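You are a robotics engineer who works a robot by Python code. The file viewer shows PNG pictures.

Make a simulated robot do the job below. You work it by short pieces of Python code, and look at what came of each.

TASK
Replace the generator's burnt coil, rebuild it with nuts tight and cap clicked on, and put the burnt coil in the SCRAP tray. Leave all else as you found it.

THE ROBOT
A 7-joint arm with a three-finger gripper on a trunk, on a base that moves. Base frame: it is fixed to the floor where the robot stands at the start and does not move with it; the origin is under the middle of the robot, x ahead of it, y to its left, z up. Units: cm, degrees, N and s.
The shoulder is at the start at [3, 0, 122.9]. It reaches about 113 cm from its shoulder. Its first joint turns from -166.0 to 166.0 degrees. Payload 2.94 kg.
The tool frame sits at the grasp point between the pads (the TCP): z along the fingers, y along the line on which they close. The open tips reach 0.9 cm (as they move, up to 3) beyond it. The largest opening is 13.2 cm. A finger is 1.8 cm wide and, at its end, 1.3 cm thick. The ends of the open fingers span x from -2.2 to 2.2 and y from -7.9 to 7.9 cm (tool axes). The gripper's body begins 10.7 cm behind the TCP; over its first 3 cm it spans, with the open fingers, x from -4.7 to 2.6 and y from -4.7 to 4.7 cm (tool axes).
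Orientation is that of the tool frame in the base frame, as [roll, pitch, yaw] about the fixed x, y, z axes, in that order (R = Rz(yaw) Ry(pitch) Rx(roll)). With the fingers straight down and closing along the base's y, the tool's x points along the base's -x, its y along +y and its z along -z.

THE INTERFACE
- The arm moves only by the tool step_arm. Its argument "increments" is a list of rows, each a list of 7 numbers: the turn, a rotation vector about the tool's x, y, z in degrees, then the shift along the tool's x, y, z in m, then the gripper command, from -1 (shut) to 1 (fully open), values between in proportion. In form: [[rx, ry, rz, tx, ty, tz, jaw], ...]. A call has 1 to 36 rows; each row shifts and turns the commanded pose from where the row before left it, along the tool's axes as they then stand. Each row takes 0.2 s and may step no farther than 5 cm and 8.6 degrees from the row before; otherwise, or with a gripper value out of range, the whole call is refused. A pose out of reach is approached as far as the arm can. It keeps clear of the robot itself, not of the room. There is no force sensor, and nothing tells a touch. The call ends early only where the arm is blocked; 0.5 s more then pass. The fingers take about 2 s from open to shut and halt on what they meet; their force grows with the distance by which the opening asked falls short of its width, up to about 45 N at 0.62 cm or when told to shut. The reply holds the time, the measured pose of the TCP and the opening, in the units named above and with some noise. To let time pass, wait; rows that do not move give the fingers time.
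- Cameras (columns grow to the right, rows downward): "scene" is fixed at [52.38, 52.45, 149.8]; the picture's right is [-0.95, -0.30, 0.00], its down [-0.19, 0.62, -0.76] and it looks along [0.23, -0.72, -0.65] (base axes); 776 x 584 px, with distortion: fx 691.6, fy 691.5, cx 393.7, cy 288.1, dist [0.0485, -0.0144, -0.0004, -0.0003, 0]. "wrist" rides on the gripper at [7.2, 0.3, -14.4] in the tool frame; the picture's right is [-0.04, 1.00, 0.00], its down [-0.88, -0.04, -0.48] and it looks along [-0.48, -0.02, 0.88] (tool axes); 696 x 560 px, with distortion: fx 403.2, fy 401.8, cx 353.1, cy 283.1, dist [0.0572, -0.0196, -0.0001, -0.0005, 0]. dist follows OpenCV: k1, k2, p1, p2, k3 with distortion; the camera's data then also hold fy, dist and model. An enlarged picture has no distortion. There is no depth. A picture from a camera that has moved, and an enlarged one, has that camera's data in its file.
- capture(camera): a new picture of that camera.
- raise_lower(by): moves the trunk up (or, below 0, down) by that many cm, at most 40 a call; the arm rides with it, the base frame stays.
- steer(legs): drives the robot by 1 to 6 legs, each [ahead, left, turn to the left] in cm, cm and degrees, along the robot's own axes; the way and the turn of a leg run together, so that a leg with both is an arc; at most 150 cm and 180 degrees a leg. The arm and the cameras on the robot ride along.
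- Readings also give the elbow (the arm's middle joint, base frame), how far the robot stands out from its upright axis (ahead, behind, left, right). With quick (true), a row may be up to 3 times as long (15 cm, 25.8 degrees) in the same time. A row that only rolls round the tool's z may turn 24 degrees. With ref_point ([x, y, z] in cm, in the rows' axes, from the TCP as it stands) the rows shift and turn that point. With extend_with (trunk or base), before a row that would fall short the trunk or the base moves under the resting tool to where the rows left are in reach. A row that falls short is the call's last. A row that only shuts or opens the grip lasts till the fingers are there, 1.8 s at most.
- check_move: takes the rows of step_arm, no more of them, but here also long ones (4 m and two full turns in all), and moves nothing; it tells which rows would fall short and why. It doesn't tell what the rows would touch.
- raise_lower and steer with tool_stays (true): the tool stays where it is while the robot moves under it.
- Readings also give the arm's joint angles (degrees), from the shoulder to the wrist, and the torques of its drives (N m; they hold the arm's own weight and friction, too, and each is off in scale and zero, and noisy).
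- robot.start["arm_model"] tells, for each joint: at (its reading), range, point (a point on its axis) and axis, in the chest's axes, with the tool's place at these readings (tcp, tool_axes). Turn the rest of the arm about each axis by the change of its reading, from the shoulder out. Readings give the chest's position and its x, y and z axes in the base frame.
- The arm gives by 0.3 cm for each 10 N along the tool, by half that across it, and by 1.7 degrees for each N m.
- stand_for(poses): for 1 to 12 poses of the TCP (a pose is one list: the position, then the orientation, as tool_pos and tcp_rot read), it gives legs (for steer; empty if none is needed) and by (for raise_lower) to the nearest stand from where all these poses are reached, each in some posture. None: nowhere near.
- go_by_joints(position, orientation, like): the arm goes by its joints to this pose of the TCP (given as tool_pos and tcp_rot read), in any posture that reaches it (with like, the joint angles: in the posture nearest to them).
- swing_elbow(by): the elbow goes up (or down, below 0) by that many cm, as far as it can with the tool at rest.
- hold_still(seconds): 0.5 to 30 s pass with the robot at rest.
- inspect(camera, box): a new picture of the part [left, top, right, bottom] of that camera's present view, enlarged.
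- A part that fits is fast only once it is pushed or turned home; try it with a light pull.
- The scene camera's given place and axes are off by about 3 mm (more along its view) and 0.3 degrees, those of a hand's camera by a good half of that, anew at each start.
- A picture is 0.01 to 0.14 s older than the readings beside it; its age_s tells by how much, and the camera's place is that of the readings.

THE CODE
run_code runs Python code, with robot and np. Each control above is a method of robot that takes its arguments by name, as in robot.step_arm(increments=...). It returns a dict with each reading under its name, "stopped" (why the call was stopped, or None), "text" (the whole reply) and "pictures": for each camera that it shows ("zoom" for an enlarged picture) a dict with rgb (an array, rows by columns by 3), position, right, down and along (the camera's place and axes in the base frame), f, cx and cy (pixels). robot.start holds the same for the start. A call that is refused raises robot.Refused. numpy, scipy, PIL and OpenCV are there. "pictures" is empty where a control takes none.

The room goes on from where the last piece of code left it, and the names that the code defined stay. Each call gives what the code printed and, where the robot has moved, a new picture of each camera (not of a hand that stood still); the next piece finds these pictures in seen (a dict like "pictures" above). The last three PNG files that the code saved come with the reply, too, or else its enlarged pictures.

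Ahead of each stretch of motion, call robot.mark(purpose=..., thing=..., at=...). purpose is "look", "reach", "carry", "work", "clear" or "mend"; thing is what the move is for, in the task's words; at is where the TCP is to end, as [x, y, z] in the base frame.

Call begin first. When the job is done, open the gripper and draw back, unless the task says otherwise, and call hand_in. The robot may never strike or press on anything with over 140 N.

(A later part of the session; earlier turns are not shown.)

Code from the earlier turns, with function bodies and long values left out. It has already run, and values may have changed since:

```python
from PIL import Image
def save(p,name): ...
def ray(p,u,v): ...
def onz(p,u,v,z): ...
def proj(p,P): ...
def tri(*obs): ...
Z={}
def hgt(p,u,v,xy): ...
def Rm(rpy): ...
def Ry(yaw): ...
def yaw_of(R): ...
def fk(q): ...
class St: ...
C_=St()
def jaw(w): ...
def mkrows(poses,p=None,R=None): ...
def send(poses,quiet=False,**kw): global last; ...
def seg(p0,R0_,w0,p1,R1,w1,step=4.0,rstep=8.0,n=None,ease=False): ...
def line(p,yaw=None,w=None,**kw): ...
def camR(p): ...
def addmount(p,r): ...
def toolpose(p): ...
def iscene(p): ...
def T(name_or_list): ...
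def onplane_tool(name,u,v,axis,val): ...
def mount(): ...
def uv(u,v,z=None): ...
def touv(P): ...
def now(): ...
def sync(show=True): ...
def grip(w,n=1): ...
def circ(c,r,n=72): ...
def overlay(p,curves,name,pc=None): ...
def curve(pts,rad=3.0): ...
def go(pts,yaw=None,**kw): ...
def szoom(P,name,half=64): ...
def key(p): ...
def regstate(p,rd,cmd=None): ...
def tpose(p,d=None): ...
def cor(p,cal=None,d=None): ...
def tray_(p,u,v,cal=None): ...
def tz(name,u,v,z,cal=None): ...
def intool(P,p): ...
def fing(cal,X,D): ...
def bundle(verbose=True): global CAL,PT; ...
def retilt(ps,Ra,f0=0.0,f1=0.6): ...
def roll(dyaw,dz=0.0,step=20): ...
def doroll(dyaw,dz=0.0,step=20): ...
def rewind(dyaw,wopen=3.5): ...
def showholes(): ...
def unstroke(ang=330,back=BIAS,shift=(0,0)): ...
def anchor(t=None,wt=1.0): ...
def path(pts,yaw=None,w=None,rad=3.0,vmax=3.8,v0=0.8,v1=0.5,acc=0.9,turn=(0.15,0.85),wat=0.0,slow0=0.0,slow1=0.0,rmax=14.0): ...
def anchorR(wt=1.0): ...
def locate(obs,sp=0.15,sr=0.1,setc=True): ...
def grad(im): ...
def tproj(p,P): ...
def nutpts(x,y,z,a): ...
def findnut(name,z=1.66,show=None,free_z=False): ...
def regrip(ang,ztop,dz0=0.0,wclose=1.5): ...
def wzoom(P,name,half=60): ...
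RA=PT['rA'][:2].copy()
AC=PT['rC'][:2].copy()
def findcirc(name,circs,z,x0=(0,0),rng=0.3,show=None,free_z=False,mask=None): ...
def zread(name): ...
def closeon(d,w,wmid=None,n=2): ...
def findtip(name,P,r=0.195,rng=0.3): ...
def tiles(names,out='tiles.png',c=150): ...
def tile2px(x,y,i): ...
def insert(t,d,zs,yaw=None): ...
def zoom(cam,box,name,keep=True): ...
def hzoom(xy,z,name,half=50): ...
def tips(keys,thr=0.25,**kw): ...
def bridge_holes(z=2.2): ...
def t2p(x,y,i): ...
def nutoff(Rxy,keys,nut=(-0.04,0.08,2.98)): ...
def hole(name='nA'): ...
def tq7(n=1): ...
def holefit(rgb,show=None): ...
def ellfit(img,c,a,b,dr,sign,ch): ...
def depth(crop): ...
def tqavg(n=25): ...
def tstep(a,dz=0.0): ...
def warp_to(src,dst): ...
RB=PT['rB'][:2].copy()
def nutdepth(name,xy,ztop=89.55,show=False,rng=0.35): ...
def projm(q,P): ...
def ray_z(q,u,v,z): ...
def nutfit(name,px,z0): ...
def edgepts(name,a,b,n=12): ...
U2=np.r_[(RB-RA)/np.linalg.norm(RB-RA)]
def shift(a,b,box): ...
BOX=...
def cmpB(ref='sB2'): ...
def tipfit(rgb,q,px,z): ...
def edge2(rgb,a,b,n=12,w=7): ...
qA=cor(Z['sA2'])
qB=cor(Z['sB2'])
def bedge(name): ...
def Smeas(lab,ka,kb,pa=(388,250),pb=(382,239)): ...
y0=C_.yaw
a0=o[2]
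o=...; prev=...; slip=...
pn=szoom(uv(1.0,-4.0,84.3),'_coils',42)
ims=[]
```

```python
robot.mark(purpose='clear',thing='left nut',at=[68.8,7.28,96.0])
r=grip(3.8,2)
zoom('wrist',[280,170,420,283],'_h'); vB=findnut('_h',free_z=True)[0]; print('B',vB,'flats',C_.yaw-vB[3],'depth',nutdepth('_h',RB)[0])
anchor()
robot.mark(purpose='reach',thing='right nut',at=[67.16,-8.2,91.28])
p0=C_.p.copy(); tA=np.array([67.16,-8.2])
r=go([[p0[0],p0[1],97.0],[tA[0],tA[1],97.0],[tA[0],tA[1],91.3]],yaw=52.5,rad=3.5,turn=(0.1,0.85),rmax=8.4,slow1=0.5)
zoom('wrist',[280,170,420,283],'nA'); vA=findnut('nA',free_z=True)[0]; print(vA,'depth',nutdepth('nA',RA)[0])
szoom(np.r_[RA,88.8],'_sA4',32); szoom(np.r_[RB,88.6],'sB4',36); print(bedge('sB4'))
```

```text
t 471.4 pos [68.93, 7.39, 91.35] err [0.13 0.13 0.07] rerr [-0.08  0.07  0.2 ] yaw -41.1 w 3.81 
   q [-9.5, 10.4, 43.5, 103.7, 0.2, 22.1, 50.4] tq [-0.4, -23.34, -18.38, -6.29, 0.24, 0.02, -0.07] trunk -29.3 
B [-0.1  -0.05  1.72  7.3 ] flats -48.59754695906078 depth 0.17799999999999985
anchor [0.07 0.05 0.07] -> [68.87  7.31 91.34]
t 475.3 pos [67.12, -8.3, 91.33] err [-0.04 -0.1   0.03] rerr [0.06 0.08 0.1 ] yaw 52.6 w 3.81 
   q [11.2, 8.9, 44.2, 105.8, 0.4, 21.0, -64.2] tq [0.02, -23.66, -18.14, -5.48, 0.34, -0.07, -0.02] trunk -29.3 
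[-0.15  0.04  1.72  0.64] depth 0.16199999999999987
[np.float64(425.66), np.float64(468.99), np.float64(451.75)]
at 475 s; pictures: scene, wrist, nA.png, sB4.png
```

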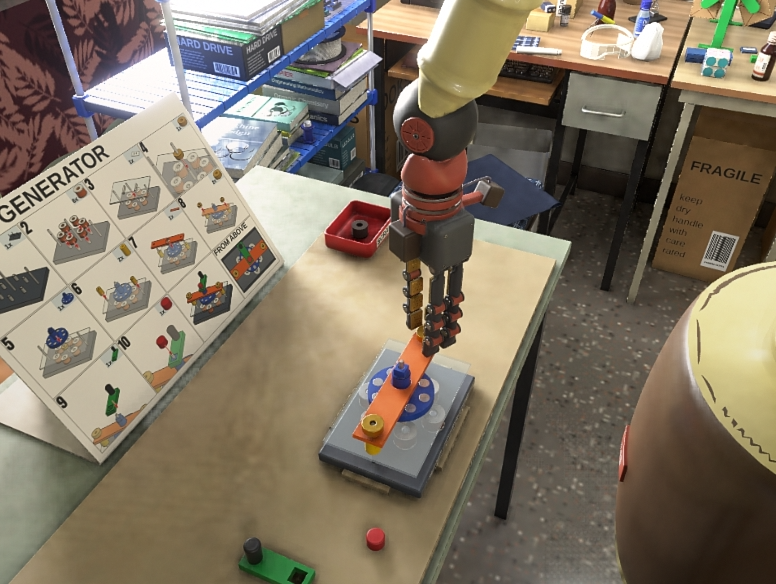

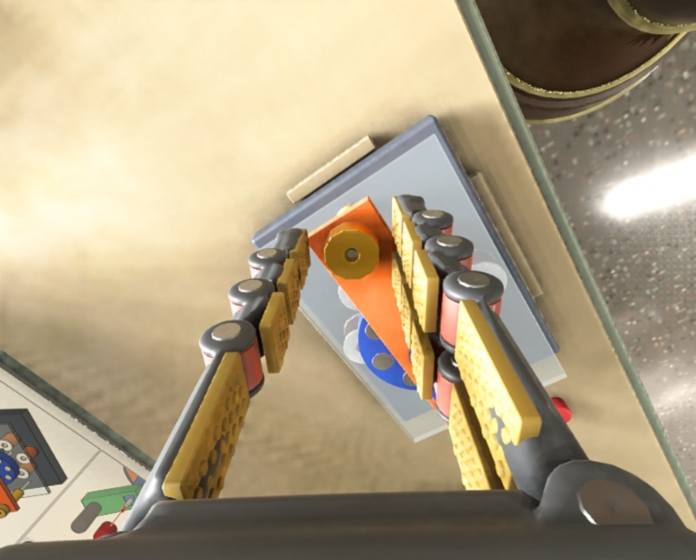

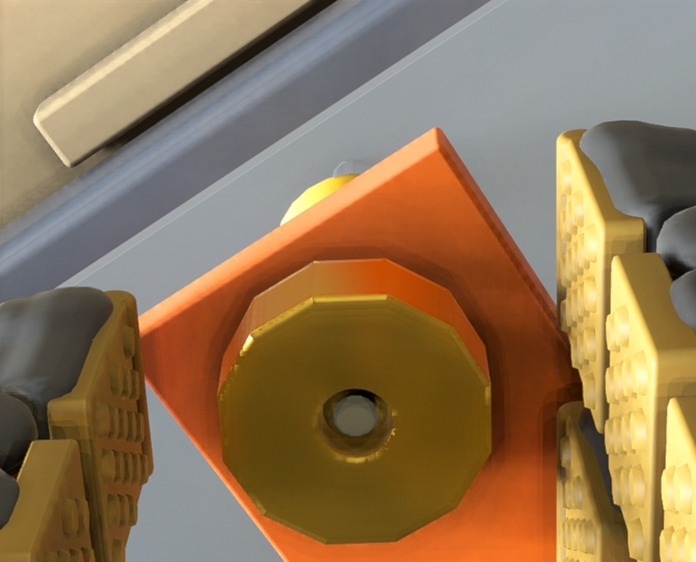

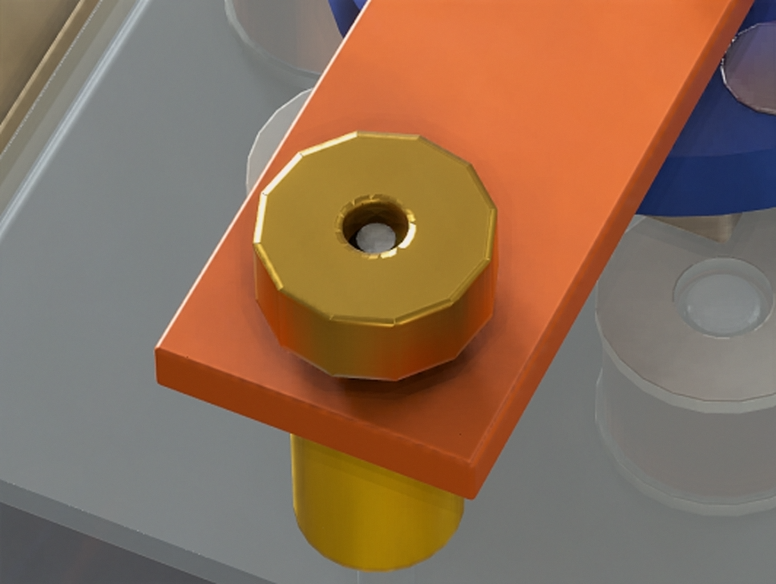

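```python
robot.mark(purpose='work',thing='right nut',at=[67.2,-8.15,91.25])
r=closeon([-0.11,0.0,0.04],1.5,3.0)
zoom('wrist',[280,170,420,283],'_h'); v=findnut('_h',free_z=True)[0]; print(v)
y0=C_.yaw; prev=v[3]; slip=0; tmax=0
while C_.yaw>-165:
    st=20 if (abs(slip)<2.5 and tmax<0.1) else 12
    o=tstep(-st,-st/3600)
    da=(o[2]-prev+20)%30-20; prev=o[2]; slip+=da; tmax=max(tmax,o[1])
    if slip<-20 and tmax>0.28: break
    if slip<-50: break
print('turned',y0-C_.yaw,'slip',slip, 'depth',nutdepth('_h',RA)[0])
szoom(np.r_[RB,88.6],'_sB5',36); print(bedge('_sB5'))
for k,b in BOX.items(): print(k,shift(Z['sB4']['rgb'],Z['_sB5']['rgb'],b),end='; ')
```

```text
t 476.7 pos [67.14, -8.24, 91.21] err [-0.09 -0.13 -0.05] rerr [0.  0.  0.1] yaw 52.6 w 2.32 
   q [10.9, 9.0, 44.2, 105.7, 0.0, 20.9, -63.6] tq [-1.36, -22.65, -17.23, -4.87, 0.48, 0.4, 0.0] trunk -29.3 
[-0.04  0.04  1.64  0.24]
yaw 32.5 lag 0.30 tq7 0.01 w 2.32 nut [-0.04  0.04  1.64  0.76] depth [ 3.9  23.19] pos [67.13, -8.25, 91.2] tq [-1.66, -21.98, -17.35, -5.12, 0.62, 0.31, 0.01]
yaw 12.5 lag 0.20 tq7 -0.07 w 2.32 nut [-0.05  0.03  1.66  0.31] depth [-0.07  7.03] pos [67.11, -8.25, 91.2] tq [-2.08, -22.79, -18.07, -5.67, 0.79, -0.31, -0.07]
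yaw -7.5 lag 0.10 tq7 -0.01 w 2.32 nut [-0.06  0.04  1.67  0.07] depth [-0.21  6.88] pos [67.1, -8.25, 91.19] tq [-2.21, -23.37, -18.01, -6.08, 0.89, -0.43, -0.01]
yaw -27.5 lag 0.10 tq7 0.04 w 2.32 nut [-0.07  0.04  1.66  0.23] depth [-0.05  6.55] pos [67.17, -8.22, 91.25] tq [-1.25, -22.36, -18.55, -6.52, 0.6, -0.48, 0.04]
yaw -47.5 lag 0.00 tq7 0.00 w 2.32 nut [-0.07  0.04  1.67  0.16] depth [-0.01  5.9 ] pos [67.15, -8.21, 91.24] tq [-1.02, -22.88, -18.59, -6.9, 0.32, -0.65, 0.0]
yaw -67.5 lag -0.20 tq7 -0.07 w 2.32 nut [-0.08  0.04  1.69  0.15] depth [-0.01  5.64] pos [67.15, -8.19, 91.24] tq [-0.77, -23.71, -19.02, -7.13, 0.39, -0.85, -0.07]
yaw -87.5 lag -0.30 tq7 -0.10 w 2.32 nut [-0.11  0.02  1.74 -1.15] depth [-0.05  5.38] pos [67.16, -8.18, 91.23] tq [-0.85, -23.6, -18.8, -7.31, 0.71, -1.01, -0.1]
yaw -107.5 lag -0.20 tq7 0.01 w 2.32 nut [-0.14  0.03  1.81 -0.68] depth [-0.08  5.45] pos [67.12, -8.1, 91.31] tq [-0.71, -22.98, -19.11, -7.47, 0.52, -0.72, 0.01]
yaw -127.5 lag -0.10 tq7 -0.03 w 2.32 nut [-0.16  0.02  1.84 -1.  ] depth [0.24 5.08] pos [67.14, -8.09, 91.31] tq [0.38, -23.47, -18.34, -6.16, 0.51, -0.52, -0.03]
yaw -147.5 lag 0.10 tq7 0.01 w 2.32 nut [-0.11  0.03  1.69 -1.03] depth [0.22 4.75] pos [67.16, -8.09, 91.3] tq [0.24, -22.33, -18.37, -6.27, 0.35, -0.05, 0.01]
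yaw -167.5 lag 0.10 tq7 -0.05 w 2.32 nut [-0.1   0.04  1.67 -1.11] depth [0.04 4.53] pos [67.13, -8.33, 91.21] tq [0.06, -22.4, -17.83, -5.89, 0.43, -0.06, -0.05]
turned 220.0 slip -1.359475669148626 depth 0.10399999999999988
[np.float64(425.9), np.float64(468.89), np.float64(456.05)]
nutB [-0.24 -0.01]; bridge L [-0.27  0.25]; bridge R [ 0.01 -0.26]; spacer [ 0.26 -2.09]; coil [0.43 0.29]; rotor [ 0.33 -1.88]; plate [ 1.17 -1.8 ];
at 484 s; pictures: scene, wrist, 943_zoom.png, 945_zoom.png, 946_zoom.png
```

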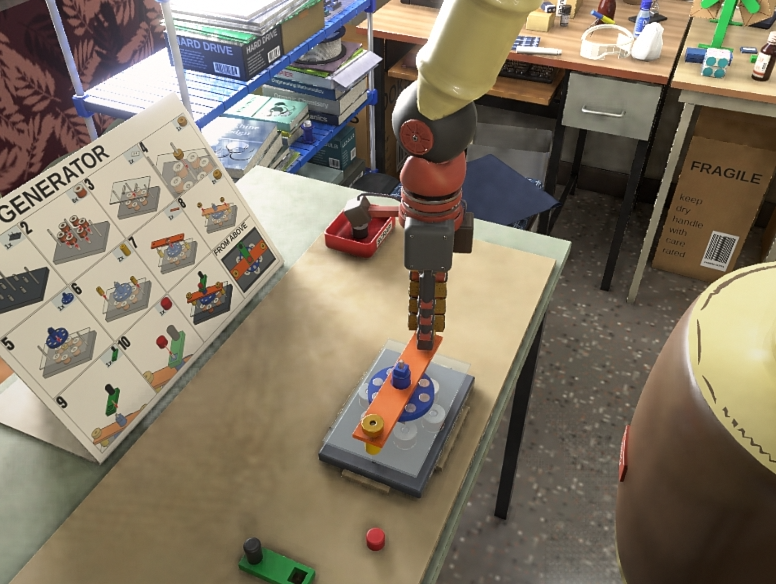

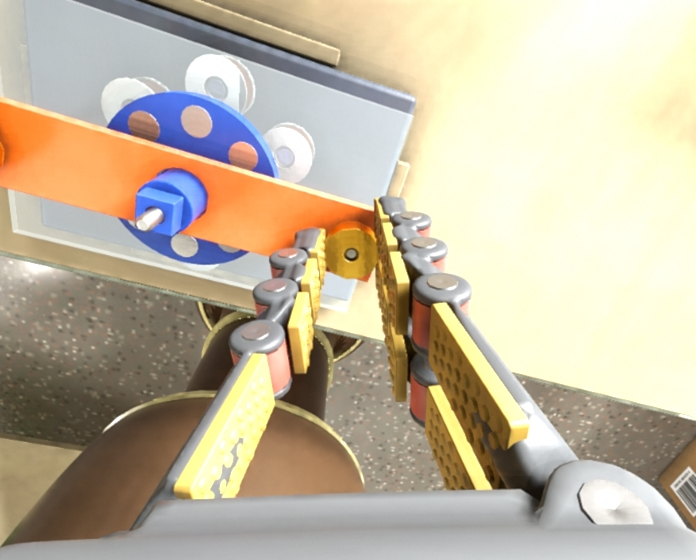

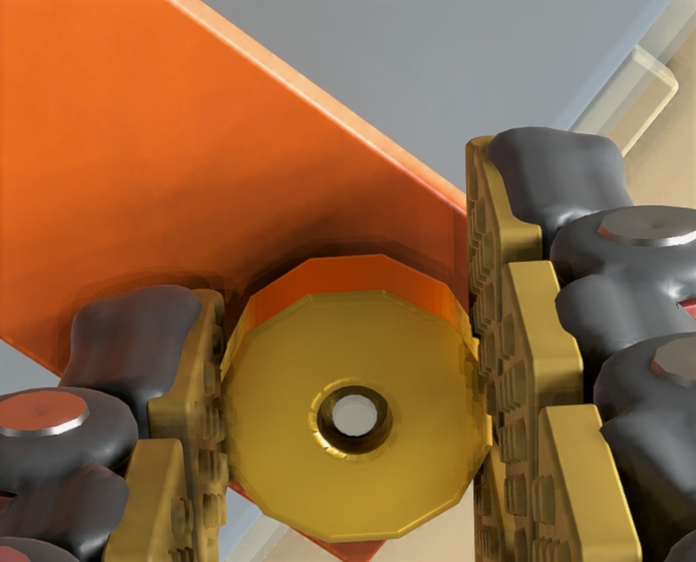

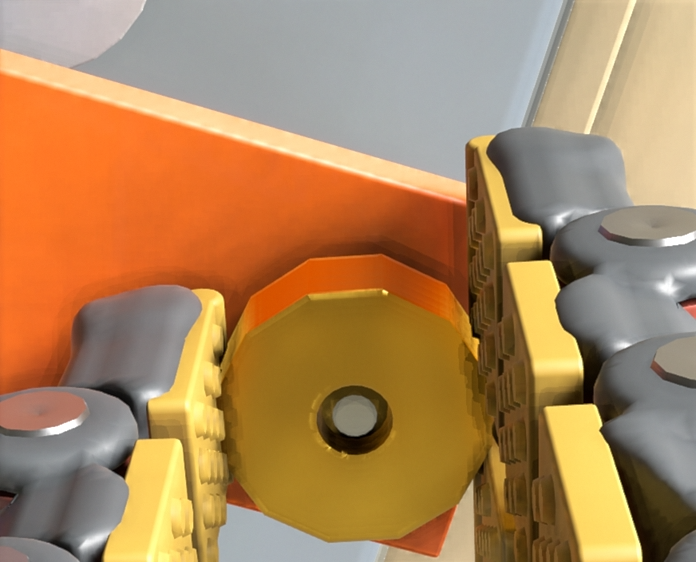

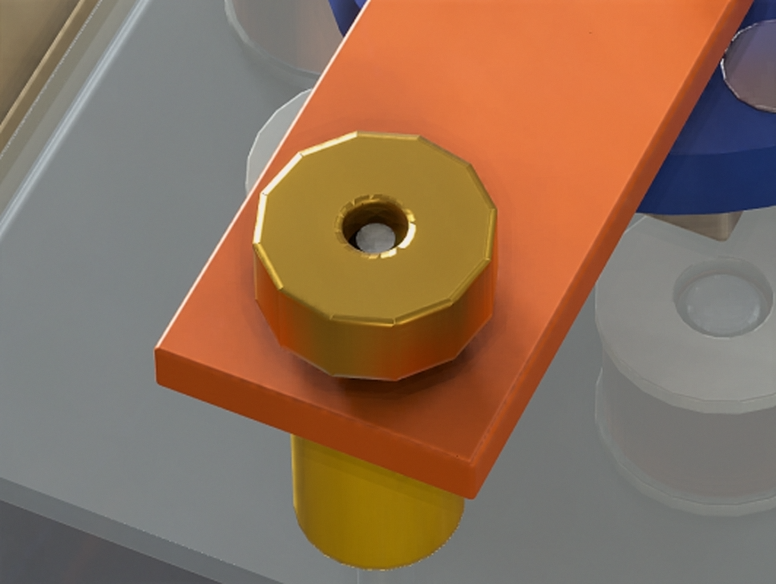

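```python
robot.mark(purpose='work',thing='right nut',at=[67.2,-8.15,91.2])
regrip(241,89.53)
zoom('wrist',[280,170,420,283],'_h'); v=findnut('_h',free_z=True)[0]; print(v)
y0=C_.yaw; prev=v[3]; slip=0; tmax=0
def stackB():
    szoom(np.r_[RB,88.6],'_sB5',36)
    print('    ',{k:shift(Z['sB4']['rgb'],Z['_sB5']['rgb'],BOX[k]).tolist() for k in ('nutB','bridge L','spacer')})
while y0-C_.yaw<139:
    st=20 if (abs(slip)<2.5 and tmax<0.1) else 12
    o=tstep(-st,-st/3600); stackB()
    da=(o[2]-prev+20)%30-20; prev=o[2]; slip+=da; tmax=max(tmax,o[1])
    if slip<-20 and tmax>0.28: break
    if slip<-50: break
print('turned',y0-C_.yaw,'slip',slip, 'depth',nutdepth('_h',RA)[0])
szoom(uv(-7,-1,86.3),'sA5',50);
```

```text
regrip: nut in tool [ 0.06  0.    1.59 -0.68] zr 1.61 zf 1.58 score 0.49
[-0.    0.08  1.67  0.32]
yaw 53.5 lag 0.10 tq7 0.07 w 2.34 nut [-0.01  0.08  1.68  0.64] depth [ 0.63 -4.17] pos [67.17, -8.38, 91.24] tq [0.02, -22.12, -17.45, -5.51, 0.34, -0.06, 0.07]
     {'nutB': [-0.18, -0.02], 'bridge L': [-0.24, 0.32], 'spacer': [0.32, -2.09]}
yaw 33.5 lag 0.30 tq7 0.07 w 2.34 nut [-0.01  0.08  1.68 -0.72] depth [ 6.9  -0.28] pos [67.28, -8.33, 91.27] tq [0.36, -22.3, -17.93, -5.49, 0.51, -0.06, 0.07]
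     {'nutB': [-0.18, -0.03], 'bridge L': [-0.25, 0.37], 'spacer': [0.36, -2.19]}
yaw 13.5 lag 0.30 tq7 0.06 w 2.34 nut [-0.01  0.08  1.68 -0.23] depth [-0.36  3.96] pos [67.26, -8.35, 91.26] tq [-0.54, -22.42, -17.73, -6.19, 0.48, -0.03, 0.06]
     {'nutB': [-0.19, -0.03], 'bridge L': [-0.25, 0.46], 'spacer': [0.47, -2.29]}
yaw -6.5 lag 0.40 tq7 0.12 w 2.34 nut [-0.04  0.08  1.68 -0.23] depth [-0.27  3.95] pos [67.18, -8.23, 91.17] tq [-1.03, -22.64, -17.95, -5.26, 0.89, -0.18, 0.12]
     {'nutB': [-0.19, -0.02], 'bridge L': [-0.25, 0.58], 'spacer': [0.57, -2.3]}
yaw -18.5 lag 0.20 tq7 0.17 w 2.34 nut [-0.05  0.08  1.69 -3.44] depth [-0.22  3.86] pos [67.16, -8.23, 91.16] tq [-0.79, -23.84, -19.08, -6.76, 0.75, -0.95, 0.17]
     {'nutB': [-0.21, -0.05], 'bridge L': [-0.26, 0.7], 'spacer': [0.63, -2.3]}
yaw -30.5 lag 0.30 tq7 0.13 w 2.34 nut [-0.08  0.08  1.69 -8.33] depth [-0.05  3.73] pos [67.1, -8.26, 91.32] tq [-0.63, -23.71, -18.4, -7.1, 0.54, -0.87, 0.13]
     {'nutB': [-0.27, -0.04], 'bridge L': [-0.29, 0.74], 'spacer': [0.52, -2.31]}
yaw -42.5 lag 0.40 tq7 0.04 w 2.34 nut [-0.15  0.03  1.65 12.09] depth [-0.02  3.46] pos [67.04, -8.06, 91.21] tq [-0.01, -23.73, -18.86, -7.45, 0.43, -0.84, 0.04]
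     {'nutB': [-0.3, -0.05], 'bridge L': [-0.3, 0.79], 'spacer': [0.61, -2.2]}
yaw -54.5 lag 0.20 tq7 -0.05 w 2.26 nut [-0.16  0.01  1.68  8.78] depth [-0.07  3.4 ] pos [67.06, -8.02, 91.2] tq [-0.03, -23.35, -19.05, -7.57, 0.7, -0.91, -0.05]
     {'nutB': [-0.33, -0.1], 'bridge L': [-0.34, 0.74], 'spacer': [0.51, -2.4]}
yaw -66.5 lag 0.50 tq7 0.22 w 2.26 nut [-0.16  0.    1.67  9.35] depth [-0.08  3.29] pos [67.08, -8.01, 91.19] tq [0.7, -23.29, -19.14, -7.38, 0.51, -0.93, 0.22]
     {'nutB': [-0.36, -0.16], 'bridge L': [-0.37, 0.75], 'spacer': [0.49, -2.46]}
turned 140.0 slip -20.970755254699874 depth 0.06999999999999992
at 495 s; pictures: scene, wrist, no.png, sA5.png
```

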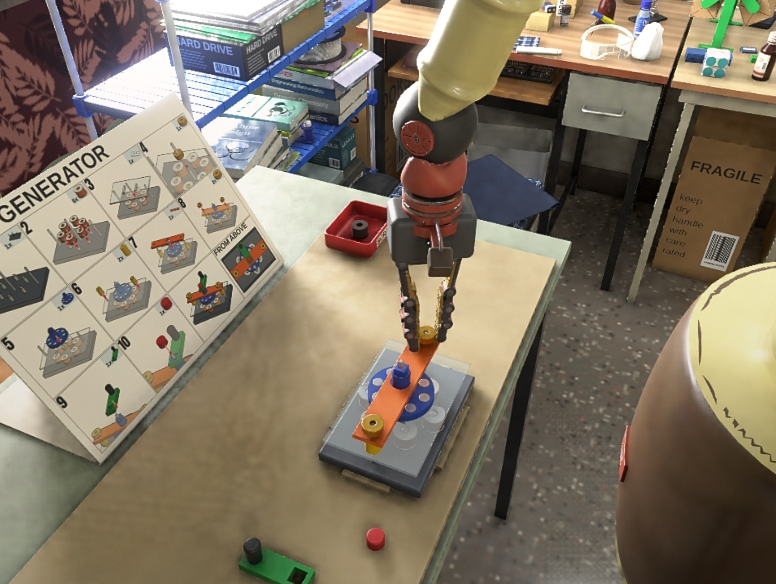

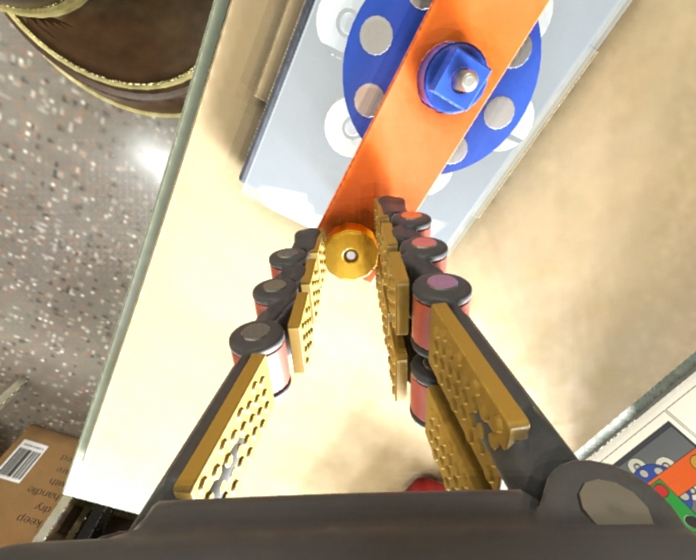

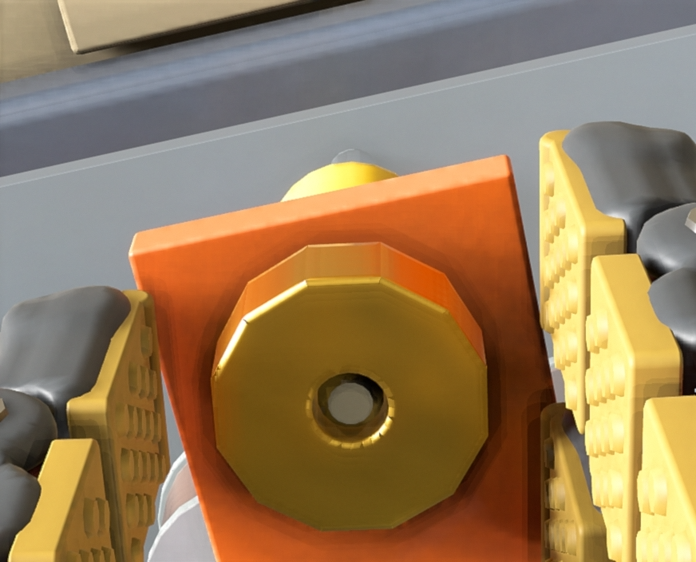

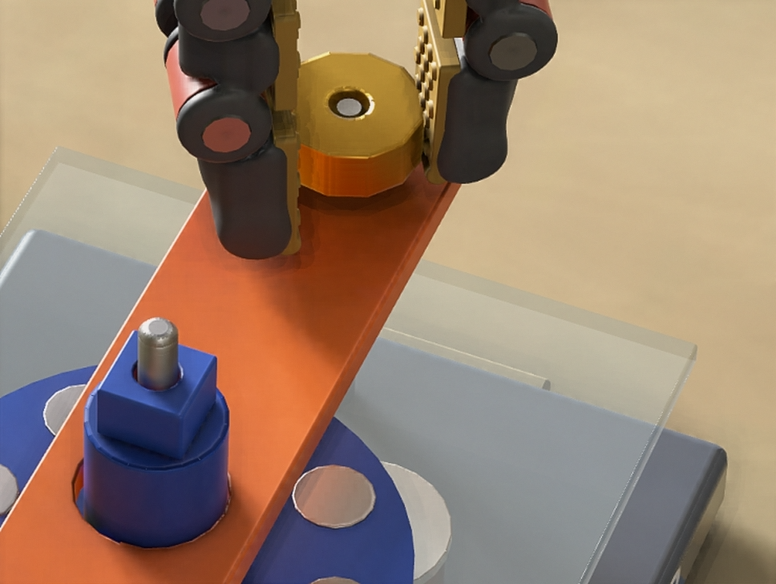

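```python
y1=C_.yaw; s2=0
while C_.yaw>-160:
    o=tstep(-12,-0.002); stackB()
    da=(o[2]-prev+20)%30-20; prev=o[2]; s2+=da; tmax=max(tmax,o[1])
    if (o[1]>0.33 and o[0]>0.5) or s2<-24: break
print('turned',y1-C_.yaw,'slip',s2, 'depth',nutdepth('_h',RA)[0])
szoom(uv(-7,-1,86.3),'sA5',50);
```

```text
yaw -78.5 lag 0.60 tq7 0.21 w 2.26 nut [-0.15 -0.    1.66  9.65] depth [-0.03  3.16] pos [67.26, -8.06, 91.19] tq [0.25, -22.86, -19.79, -7.79, 0.44, -0.79, 0.21]
     {'nutB': [-0.39, -0.21], 'bridge L': [-0.39, 0.7], 'spacer': [0.46, -2.52]}
yaw -90.5 lag 1.10 tq7 0.32 w 2.36 nut [-0.21 -0.01  1.69  4.17] depth [-0.07  3.21] pos [67.28, -8.01, 91.18] tq [1.38, -22.4, -18.95, -6.83, 0.78, -0.48, 0.32]
     {'nutB': [-0.35, -0.3], 'bridge L': [-0.39, 0.57], 'spacer': [0.33, -2.61]}
yaw -102.5 lag 0.20 tq7 0.13 w 2.35 nut [ -0.02   0.07   1.68 -10.18] depth [0.07 3.2 ] pos [67.12, -8.29, 91.2] tq [-0.29, -23.57, -18.78, -7.46, 0.72, -1.13, 0.13]
     {'nutB': [-0.43, -0.31], 'bridge L': [-0.46, 0.52], 'spacer': [0.26, -2.62]}
yaw -114.5 lag 0.10 tq7 0.09 w 2.35 nut [-0.09  0.06  1.67  8.68] depth [0.28 3.23] pos [67.15, -8.23, 91.11] tq [0.05, -23.52, -20.57, -7.85, 0.57, -0.54, 0.09]
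     {'nutB': [-0.47, -0.33], 'bridge L': [-0.54, 0.46], 'spacer': [0.15, -2.69]}
turned 48.0 slip -30.66997448082745 depth 0.06999999999999992
at 497 s; pictures: scene, wrist, sA5.png
```

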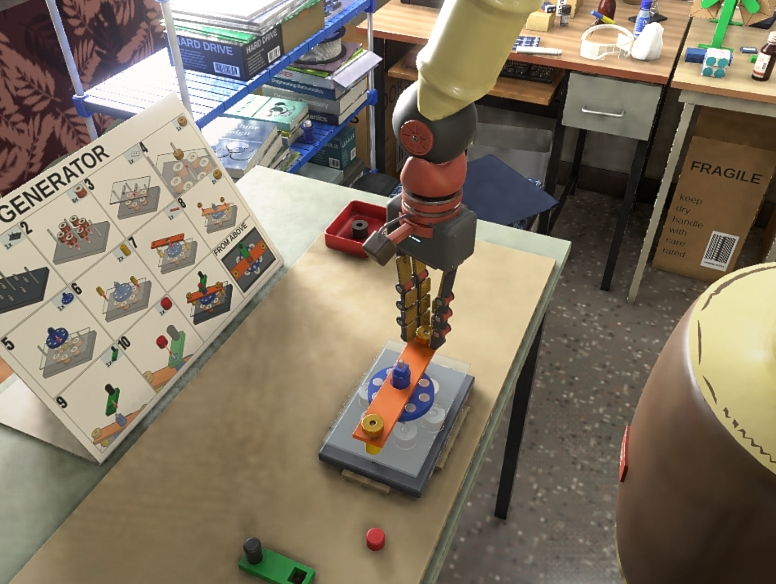

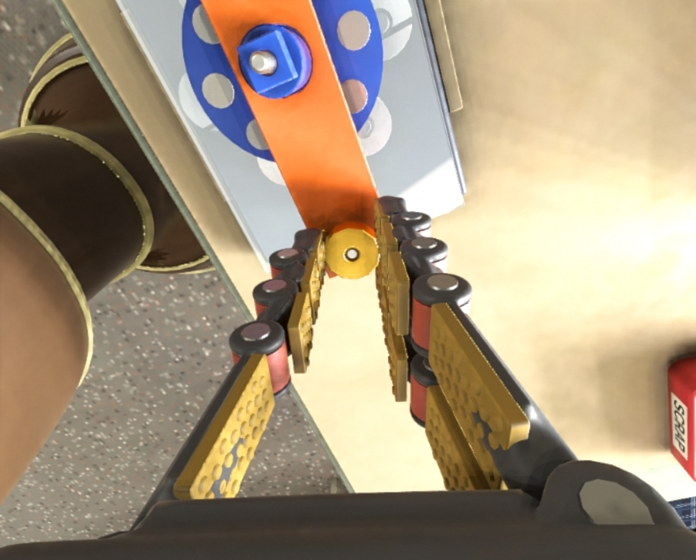

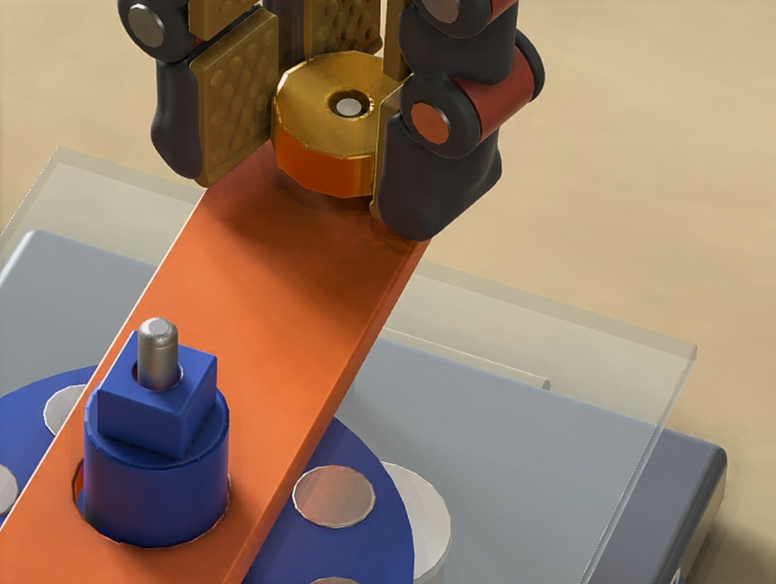

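```python
robot.mark(purpose='clear',thing='right nut',at=[67.2,-8.2,96.5])
r=grip(4.2,2)
zoom('wrist',[280,170,420,283],'_h'); print(findnut('_h',free_z=True),'depth',nutdepth('_h',RA)[0])
wzoom(np.r_[AC,90.9],'sq_w',50)
szoom(np.r_[AC,90.6],'sq_s',26);
```

```text
t 498.6 pos [67.19, -8.18, 91.15] err [ 0.03  0.02 -0.01] rerr [-0.18  0.08 -0.  ] yaw -114.5 w 4.19 
   q [11.0, 8.9, 44.7, 105.3, -0.1, 21.0, 103.5] tq [-0.42, -22.39, -18.11, -6.34, 0.19, -0.04, -0.03] trunk -29.3 
(array([-0.05, -0.06,  1.68,  8.45]), np.float64(0.4972132444381714)) depth 0.07199999999999991
at 499 s; pictures: scene, wrist, sq_w.png, sq_s.png
```

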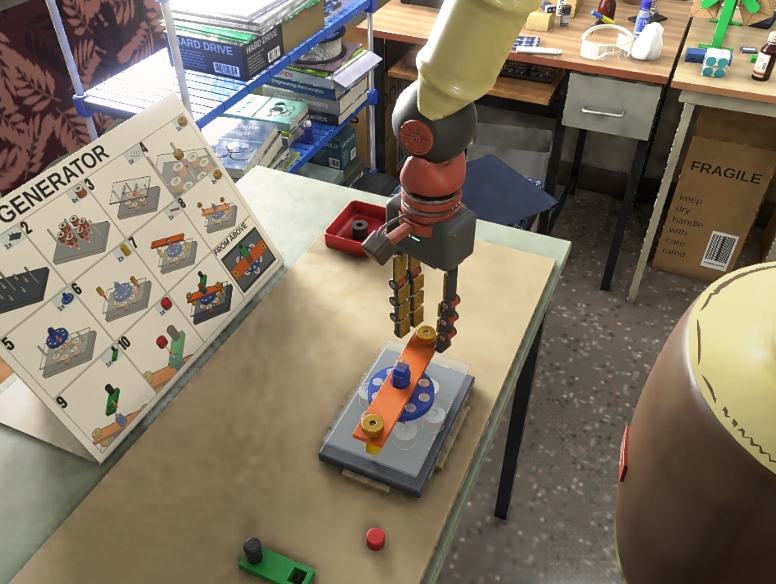

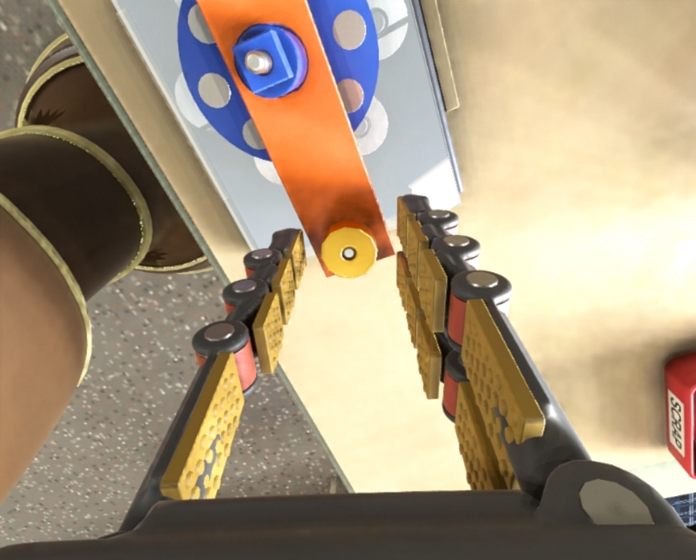

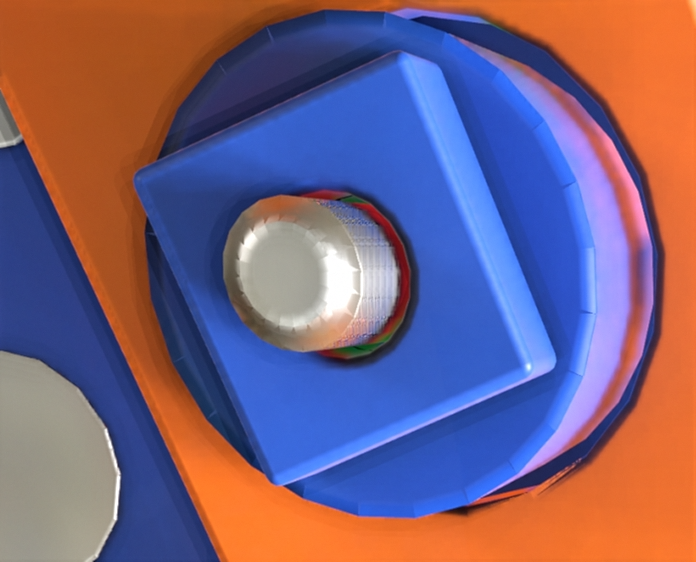

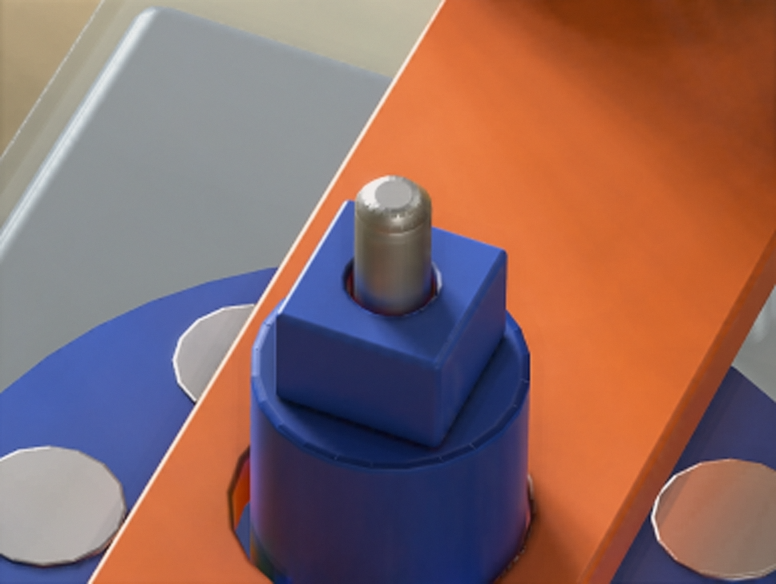

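```python
def sqfit(name,pts,z):
    q=cor(Z[name]); P=np.array([ray_z(q,u,v,z)[:2] for u,v in pts]); c=P.mean(0); d=P-c
    a=np.degrees(np.angle(((d[:,0]+1j*d[:,1])**4).sum())/4)+45; a=(a+45)%90-45
    return c.round(3),round(a,2),(np.linalg.norm(d,axis=1).mean()*2**.5).round(3)
print(sqfit('sq_w',[(131,177),(402,47),(535,372),(276,489)],90.85), 'tip',ray_z(cor(Z['sq_w']),279,270,91.83))
print(sqfit('sq_s',[(277,312),(347,199),(507,250),(440,364)],90.85),'tip',ray_z(cor(Z['sq_s']),393,193,91.83))
szoom(np.r_[RA,88.8],'sA3',32); szoom(np.r_[RB,88.6],'sB3',36)
Smeas('now','sA3','sB3',(386,250),(375,239))
```

```text
(array([67.94, -0.48]), np.float64(-5.66), np.float64(1.365)) tip [67.9  -0.43 91.83]
(array([67.99, -0.47]), np.float64(-6.44), np.float64(1.336)) tip [67.99 -0.47 91.83]
now tips [67.13 -8.17] [68.85  7.28] dist 15.548 eA 1.389 eB 1.315 sum 2.704 bridge len 18.251
at 499 s; pictures: sA3.png, sB3.png
```

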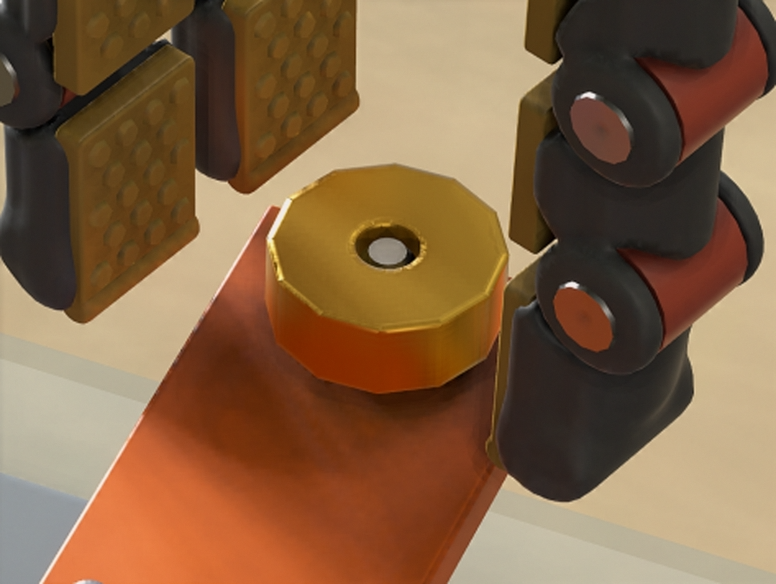

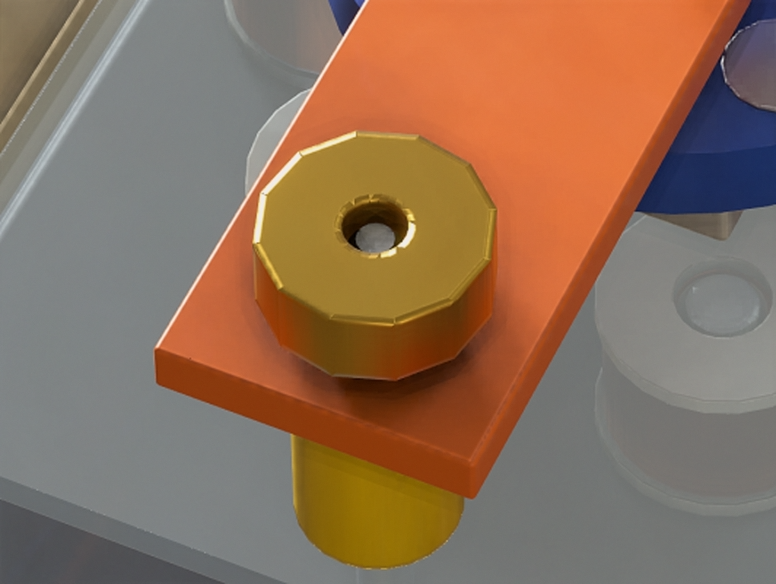

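```python
PT['rA']=np.array([67.13,-8.17,89.43]); PT['rB']=np.array([68.86,7.29,89.45]); PT['rC']=np.array([68.0,-0.45,91.83])
RA=PT['rA'][:2].copy(); RB=PT['rB'][:2].copy(); AC=PT['rC'][:2].copy()
anchor()
robot.mark(purpose='reach',thing='crank',at=[73.55,22.0,83.9])
p0=C_.p.copy()
r=go([[p0[0],p0[1],97.2],[73.55,22.0,96.0],[73.55,22.0,83.95]],yaw=-6.3,rad=4.0,turn=(0.08,0.75),rmax=8.4,slow1=1.0)
pc=Z['crank_grip']; print(pc['f'],pc['rgb'].shape)
zoom('wrist',[250,150,460,340],'cr0')
Image.fromarray(np.hstack([Z['crank_grip']['rgb'],Z['crank_rel']['rgb']])).save('cmp2.png')
```

```text
anchor [-0.05  0.03 -0.04] -> [67.11 -8.17 91.12]
t 503.6 pos [73.62, 22.06, 83.89] err [ 0.07  0.06 -0.06] rerr [-0.12 -0.19  0.1 ] yaw -6.2 w 4.19 
   q [-24.5, 27.1, 41.8, 87.5, -0.4, 23.1, 31.1] tq [-0.64, -30.98, -19.2, -5.94, 0.4, -0.11, -0.08] trunk -29.3 
1032.3 (562, 696, 3)
at 504 s; pictures: scene, wrist, cr0.png, cmp2.png
```

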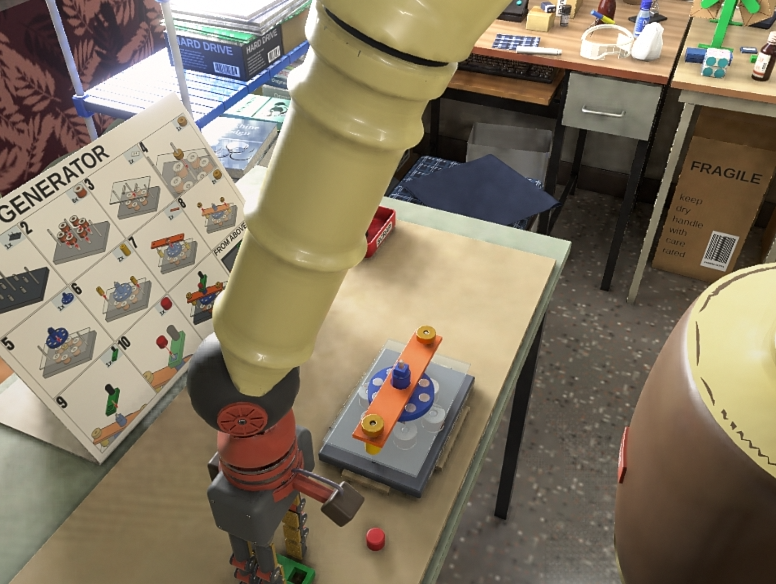

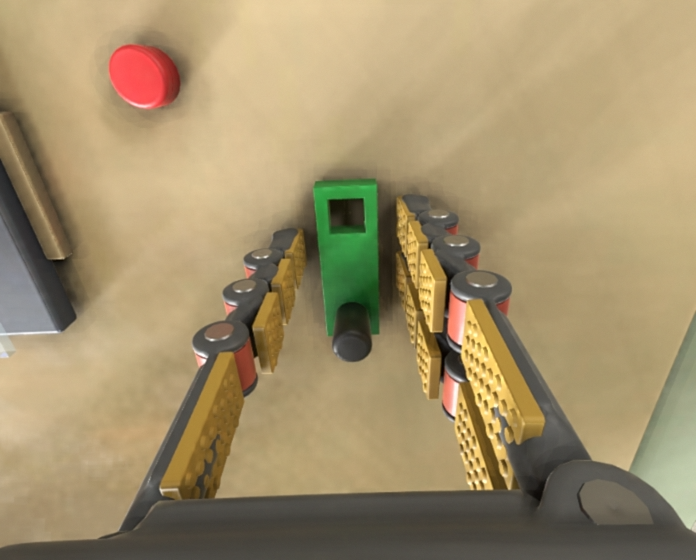

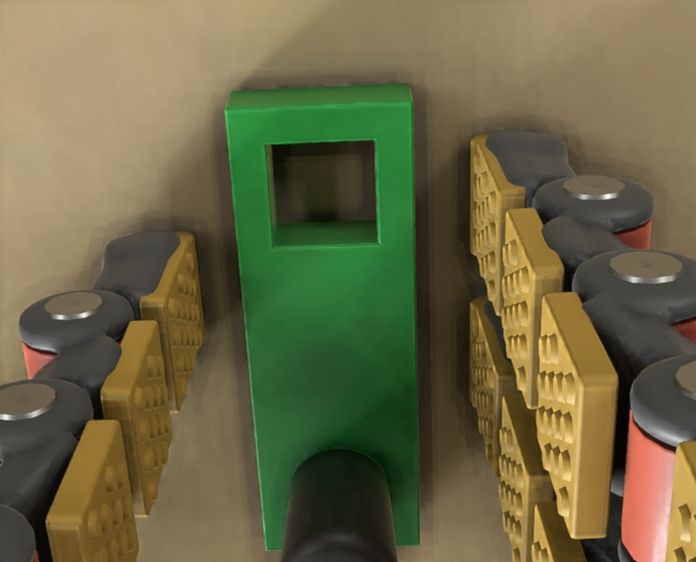

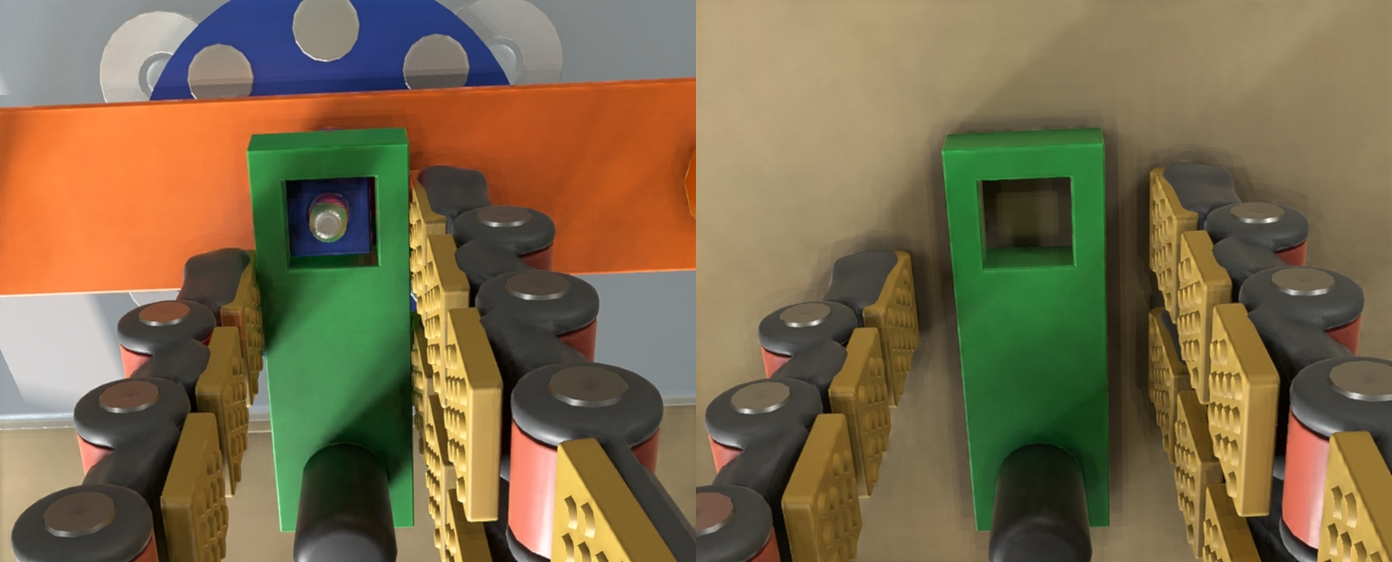

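```python
H=np.array([tz('cr0',u,v,1.88) for u,v in [(265,144),(376,140),(379,244),(273,247)]]); print('open',H.mean(0),H)
print('rel',np.array([tz('crank_rel',u-696,v,1.88) for u,v in [(976,180),(1072,176),(1075,265),(983,268)]]).mean(0))
r=closeon([0,0,0],2.15,3.3)
print(r['gripper_width'])
zoom('wrist',[280,170,420,283],'cr1');
```

```text
open [ 1.61 -0.08  1.88] [[ 2.39 -0.86  1.88]
 [ 2.38  0.7   1.88]
 [ 0.83  0.69  1.88]
 [ 0.85 -0.86  1.88]]
rel [ 1.54 -0.02  1.88]
t 505.4 pos [73.5, 21.95, 83.97] err [-0.05 -0.05  0.02] rerr [-0.41 -0.06 -0.  ] yaw -6.3 w 2.59 
   q [-24.6, 27.1, 41.8, 87.5, -0.6, 23.4, 31.3] tq [-0.17, -30.31, -19.81, -6.4, 0.36, 0.08, -0.12] trunk -29.3 
2.59
at 505 s; pictures: scene, wrist, cr1.png
```

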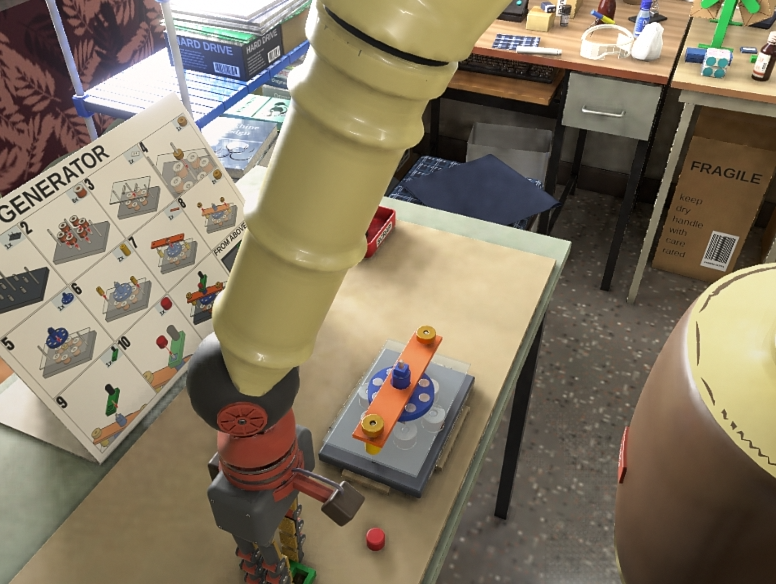

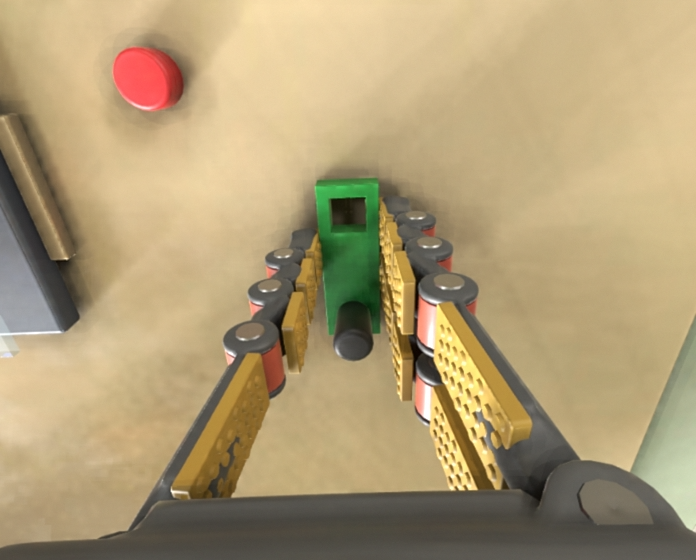

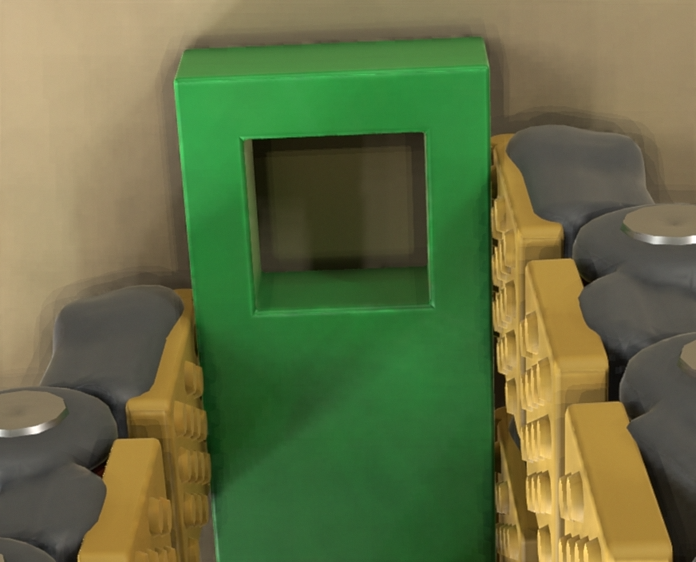

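```python
H=np.array([tz('cr1',u,v,1.9) for u,v in [(240,138),(426,130),(433,306),(253,313)]]); hc=H.mean(0); d=(H-hc)[:,:2]
ha=(np.degrees(np.angle(((d[:,0]+1j*d[:,1])**4).sum())/4)+90)%90-45; print(hc,ha,np.linalg.norm(d,axis=1).mean()*2**.5)
yawc=-6.0+ha
tgt=AC-(Ry(yawc)@np.r_[hc[:2],0])[:2]; print(yawc,tgt)
robot.mark(purpose='carry',thing='crank',at=[tgt[0],tgt[1],92.95])
p0=C_.p.copy()
r=go([[p0[0],p0[1],96.5],[tgt[0],tgt[1],97.6],[tgt[0],tgt[1],94.15]],yaw=yawc,rad=2.5,rmax=8.4,slow1=0.6)
zoom('wrist',[280,170,420,283],'cr2')
obs=tips(['rA','rB'],thr=0.2)
t2,R2=locate(obs,setc=False)
```

```text
[ 1.66 -0.02  1.9 ] -0.09246665332855741 1.5587875205672863
-6.092466653328557 [69.65 -0.61]
t 508.8 pos [69.81, -0.58, 94.09] err [ 0.16  0.03 -0.06] rerr [-0.41 -0.06 -0.21] yaw -6.3 w 2.59 
   q [0.5, 7.6, 42.2, 104.6, -0.6, 25.4, 6.2] tq [-0.36, -23.26, -18.82, -6.92, 0.37, -0.11, -0.08] trunk -29.3 
rA px 336.2 281.4 score 0.31 
rB px 336.0 279.1 score 0.27 
located [69.67 -0.51 94.15] uv [ 0.22  1.68 94.15] yaw -6.34 tilt [-0.01 -0.32] | vs readings [-0.01  0.1   0.09] vs cmd [ 0.03  0.09 -0.  ] res [-0.1 -0.3  0.1  0.3] sd [0.02 0.02 0.03]
at 509 s; pictures: scene, wrist, cr2.png, tips.png
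```

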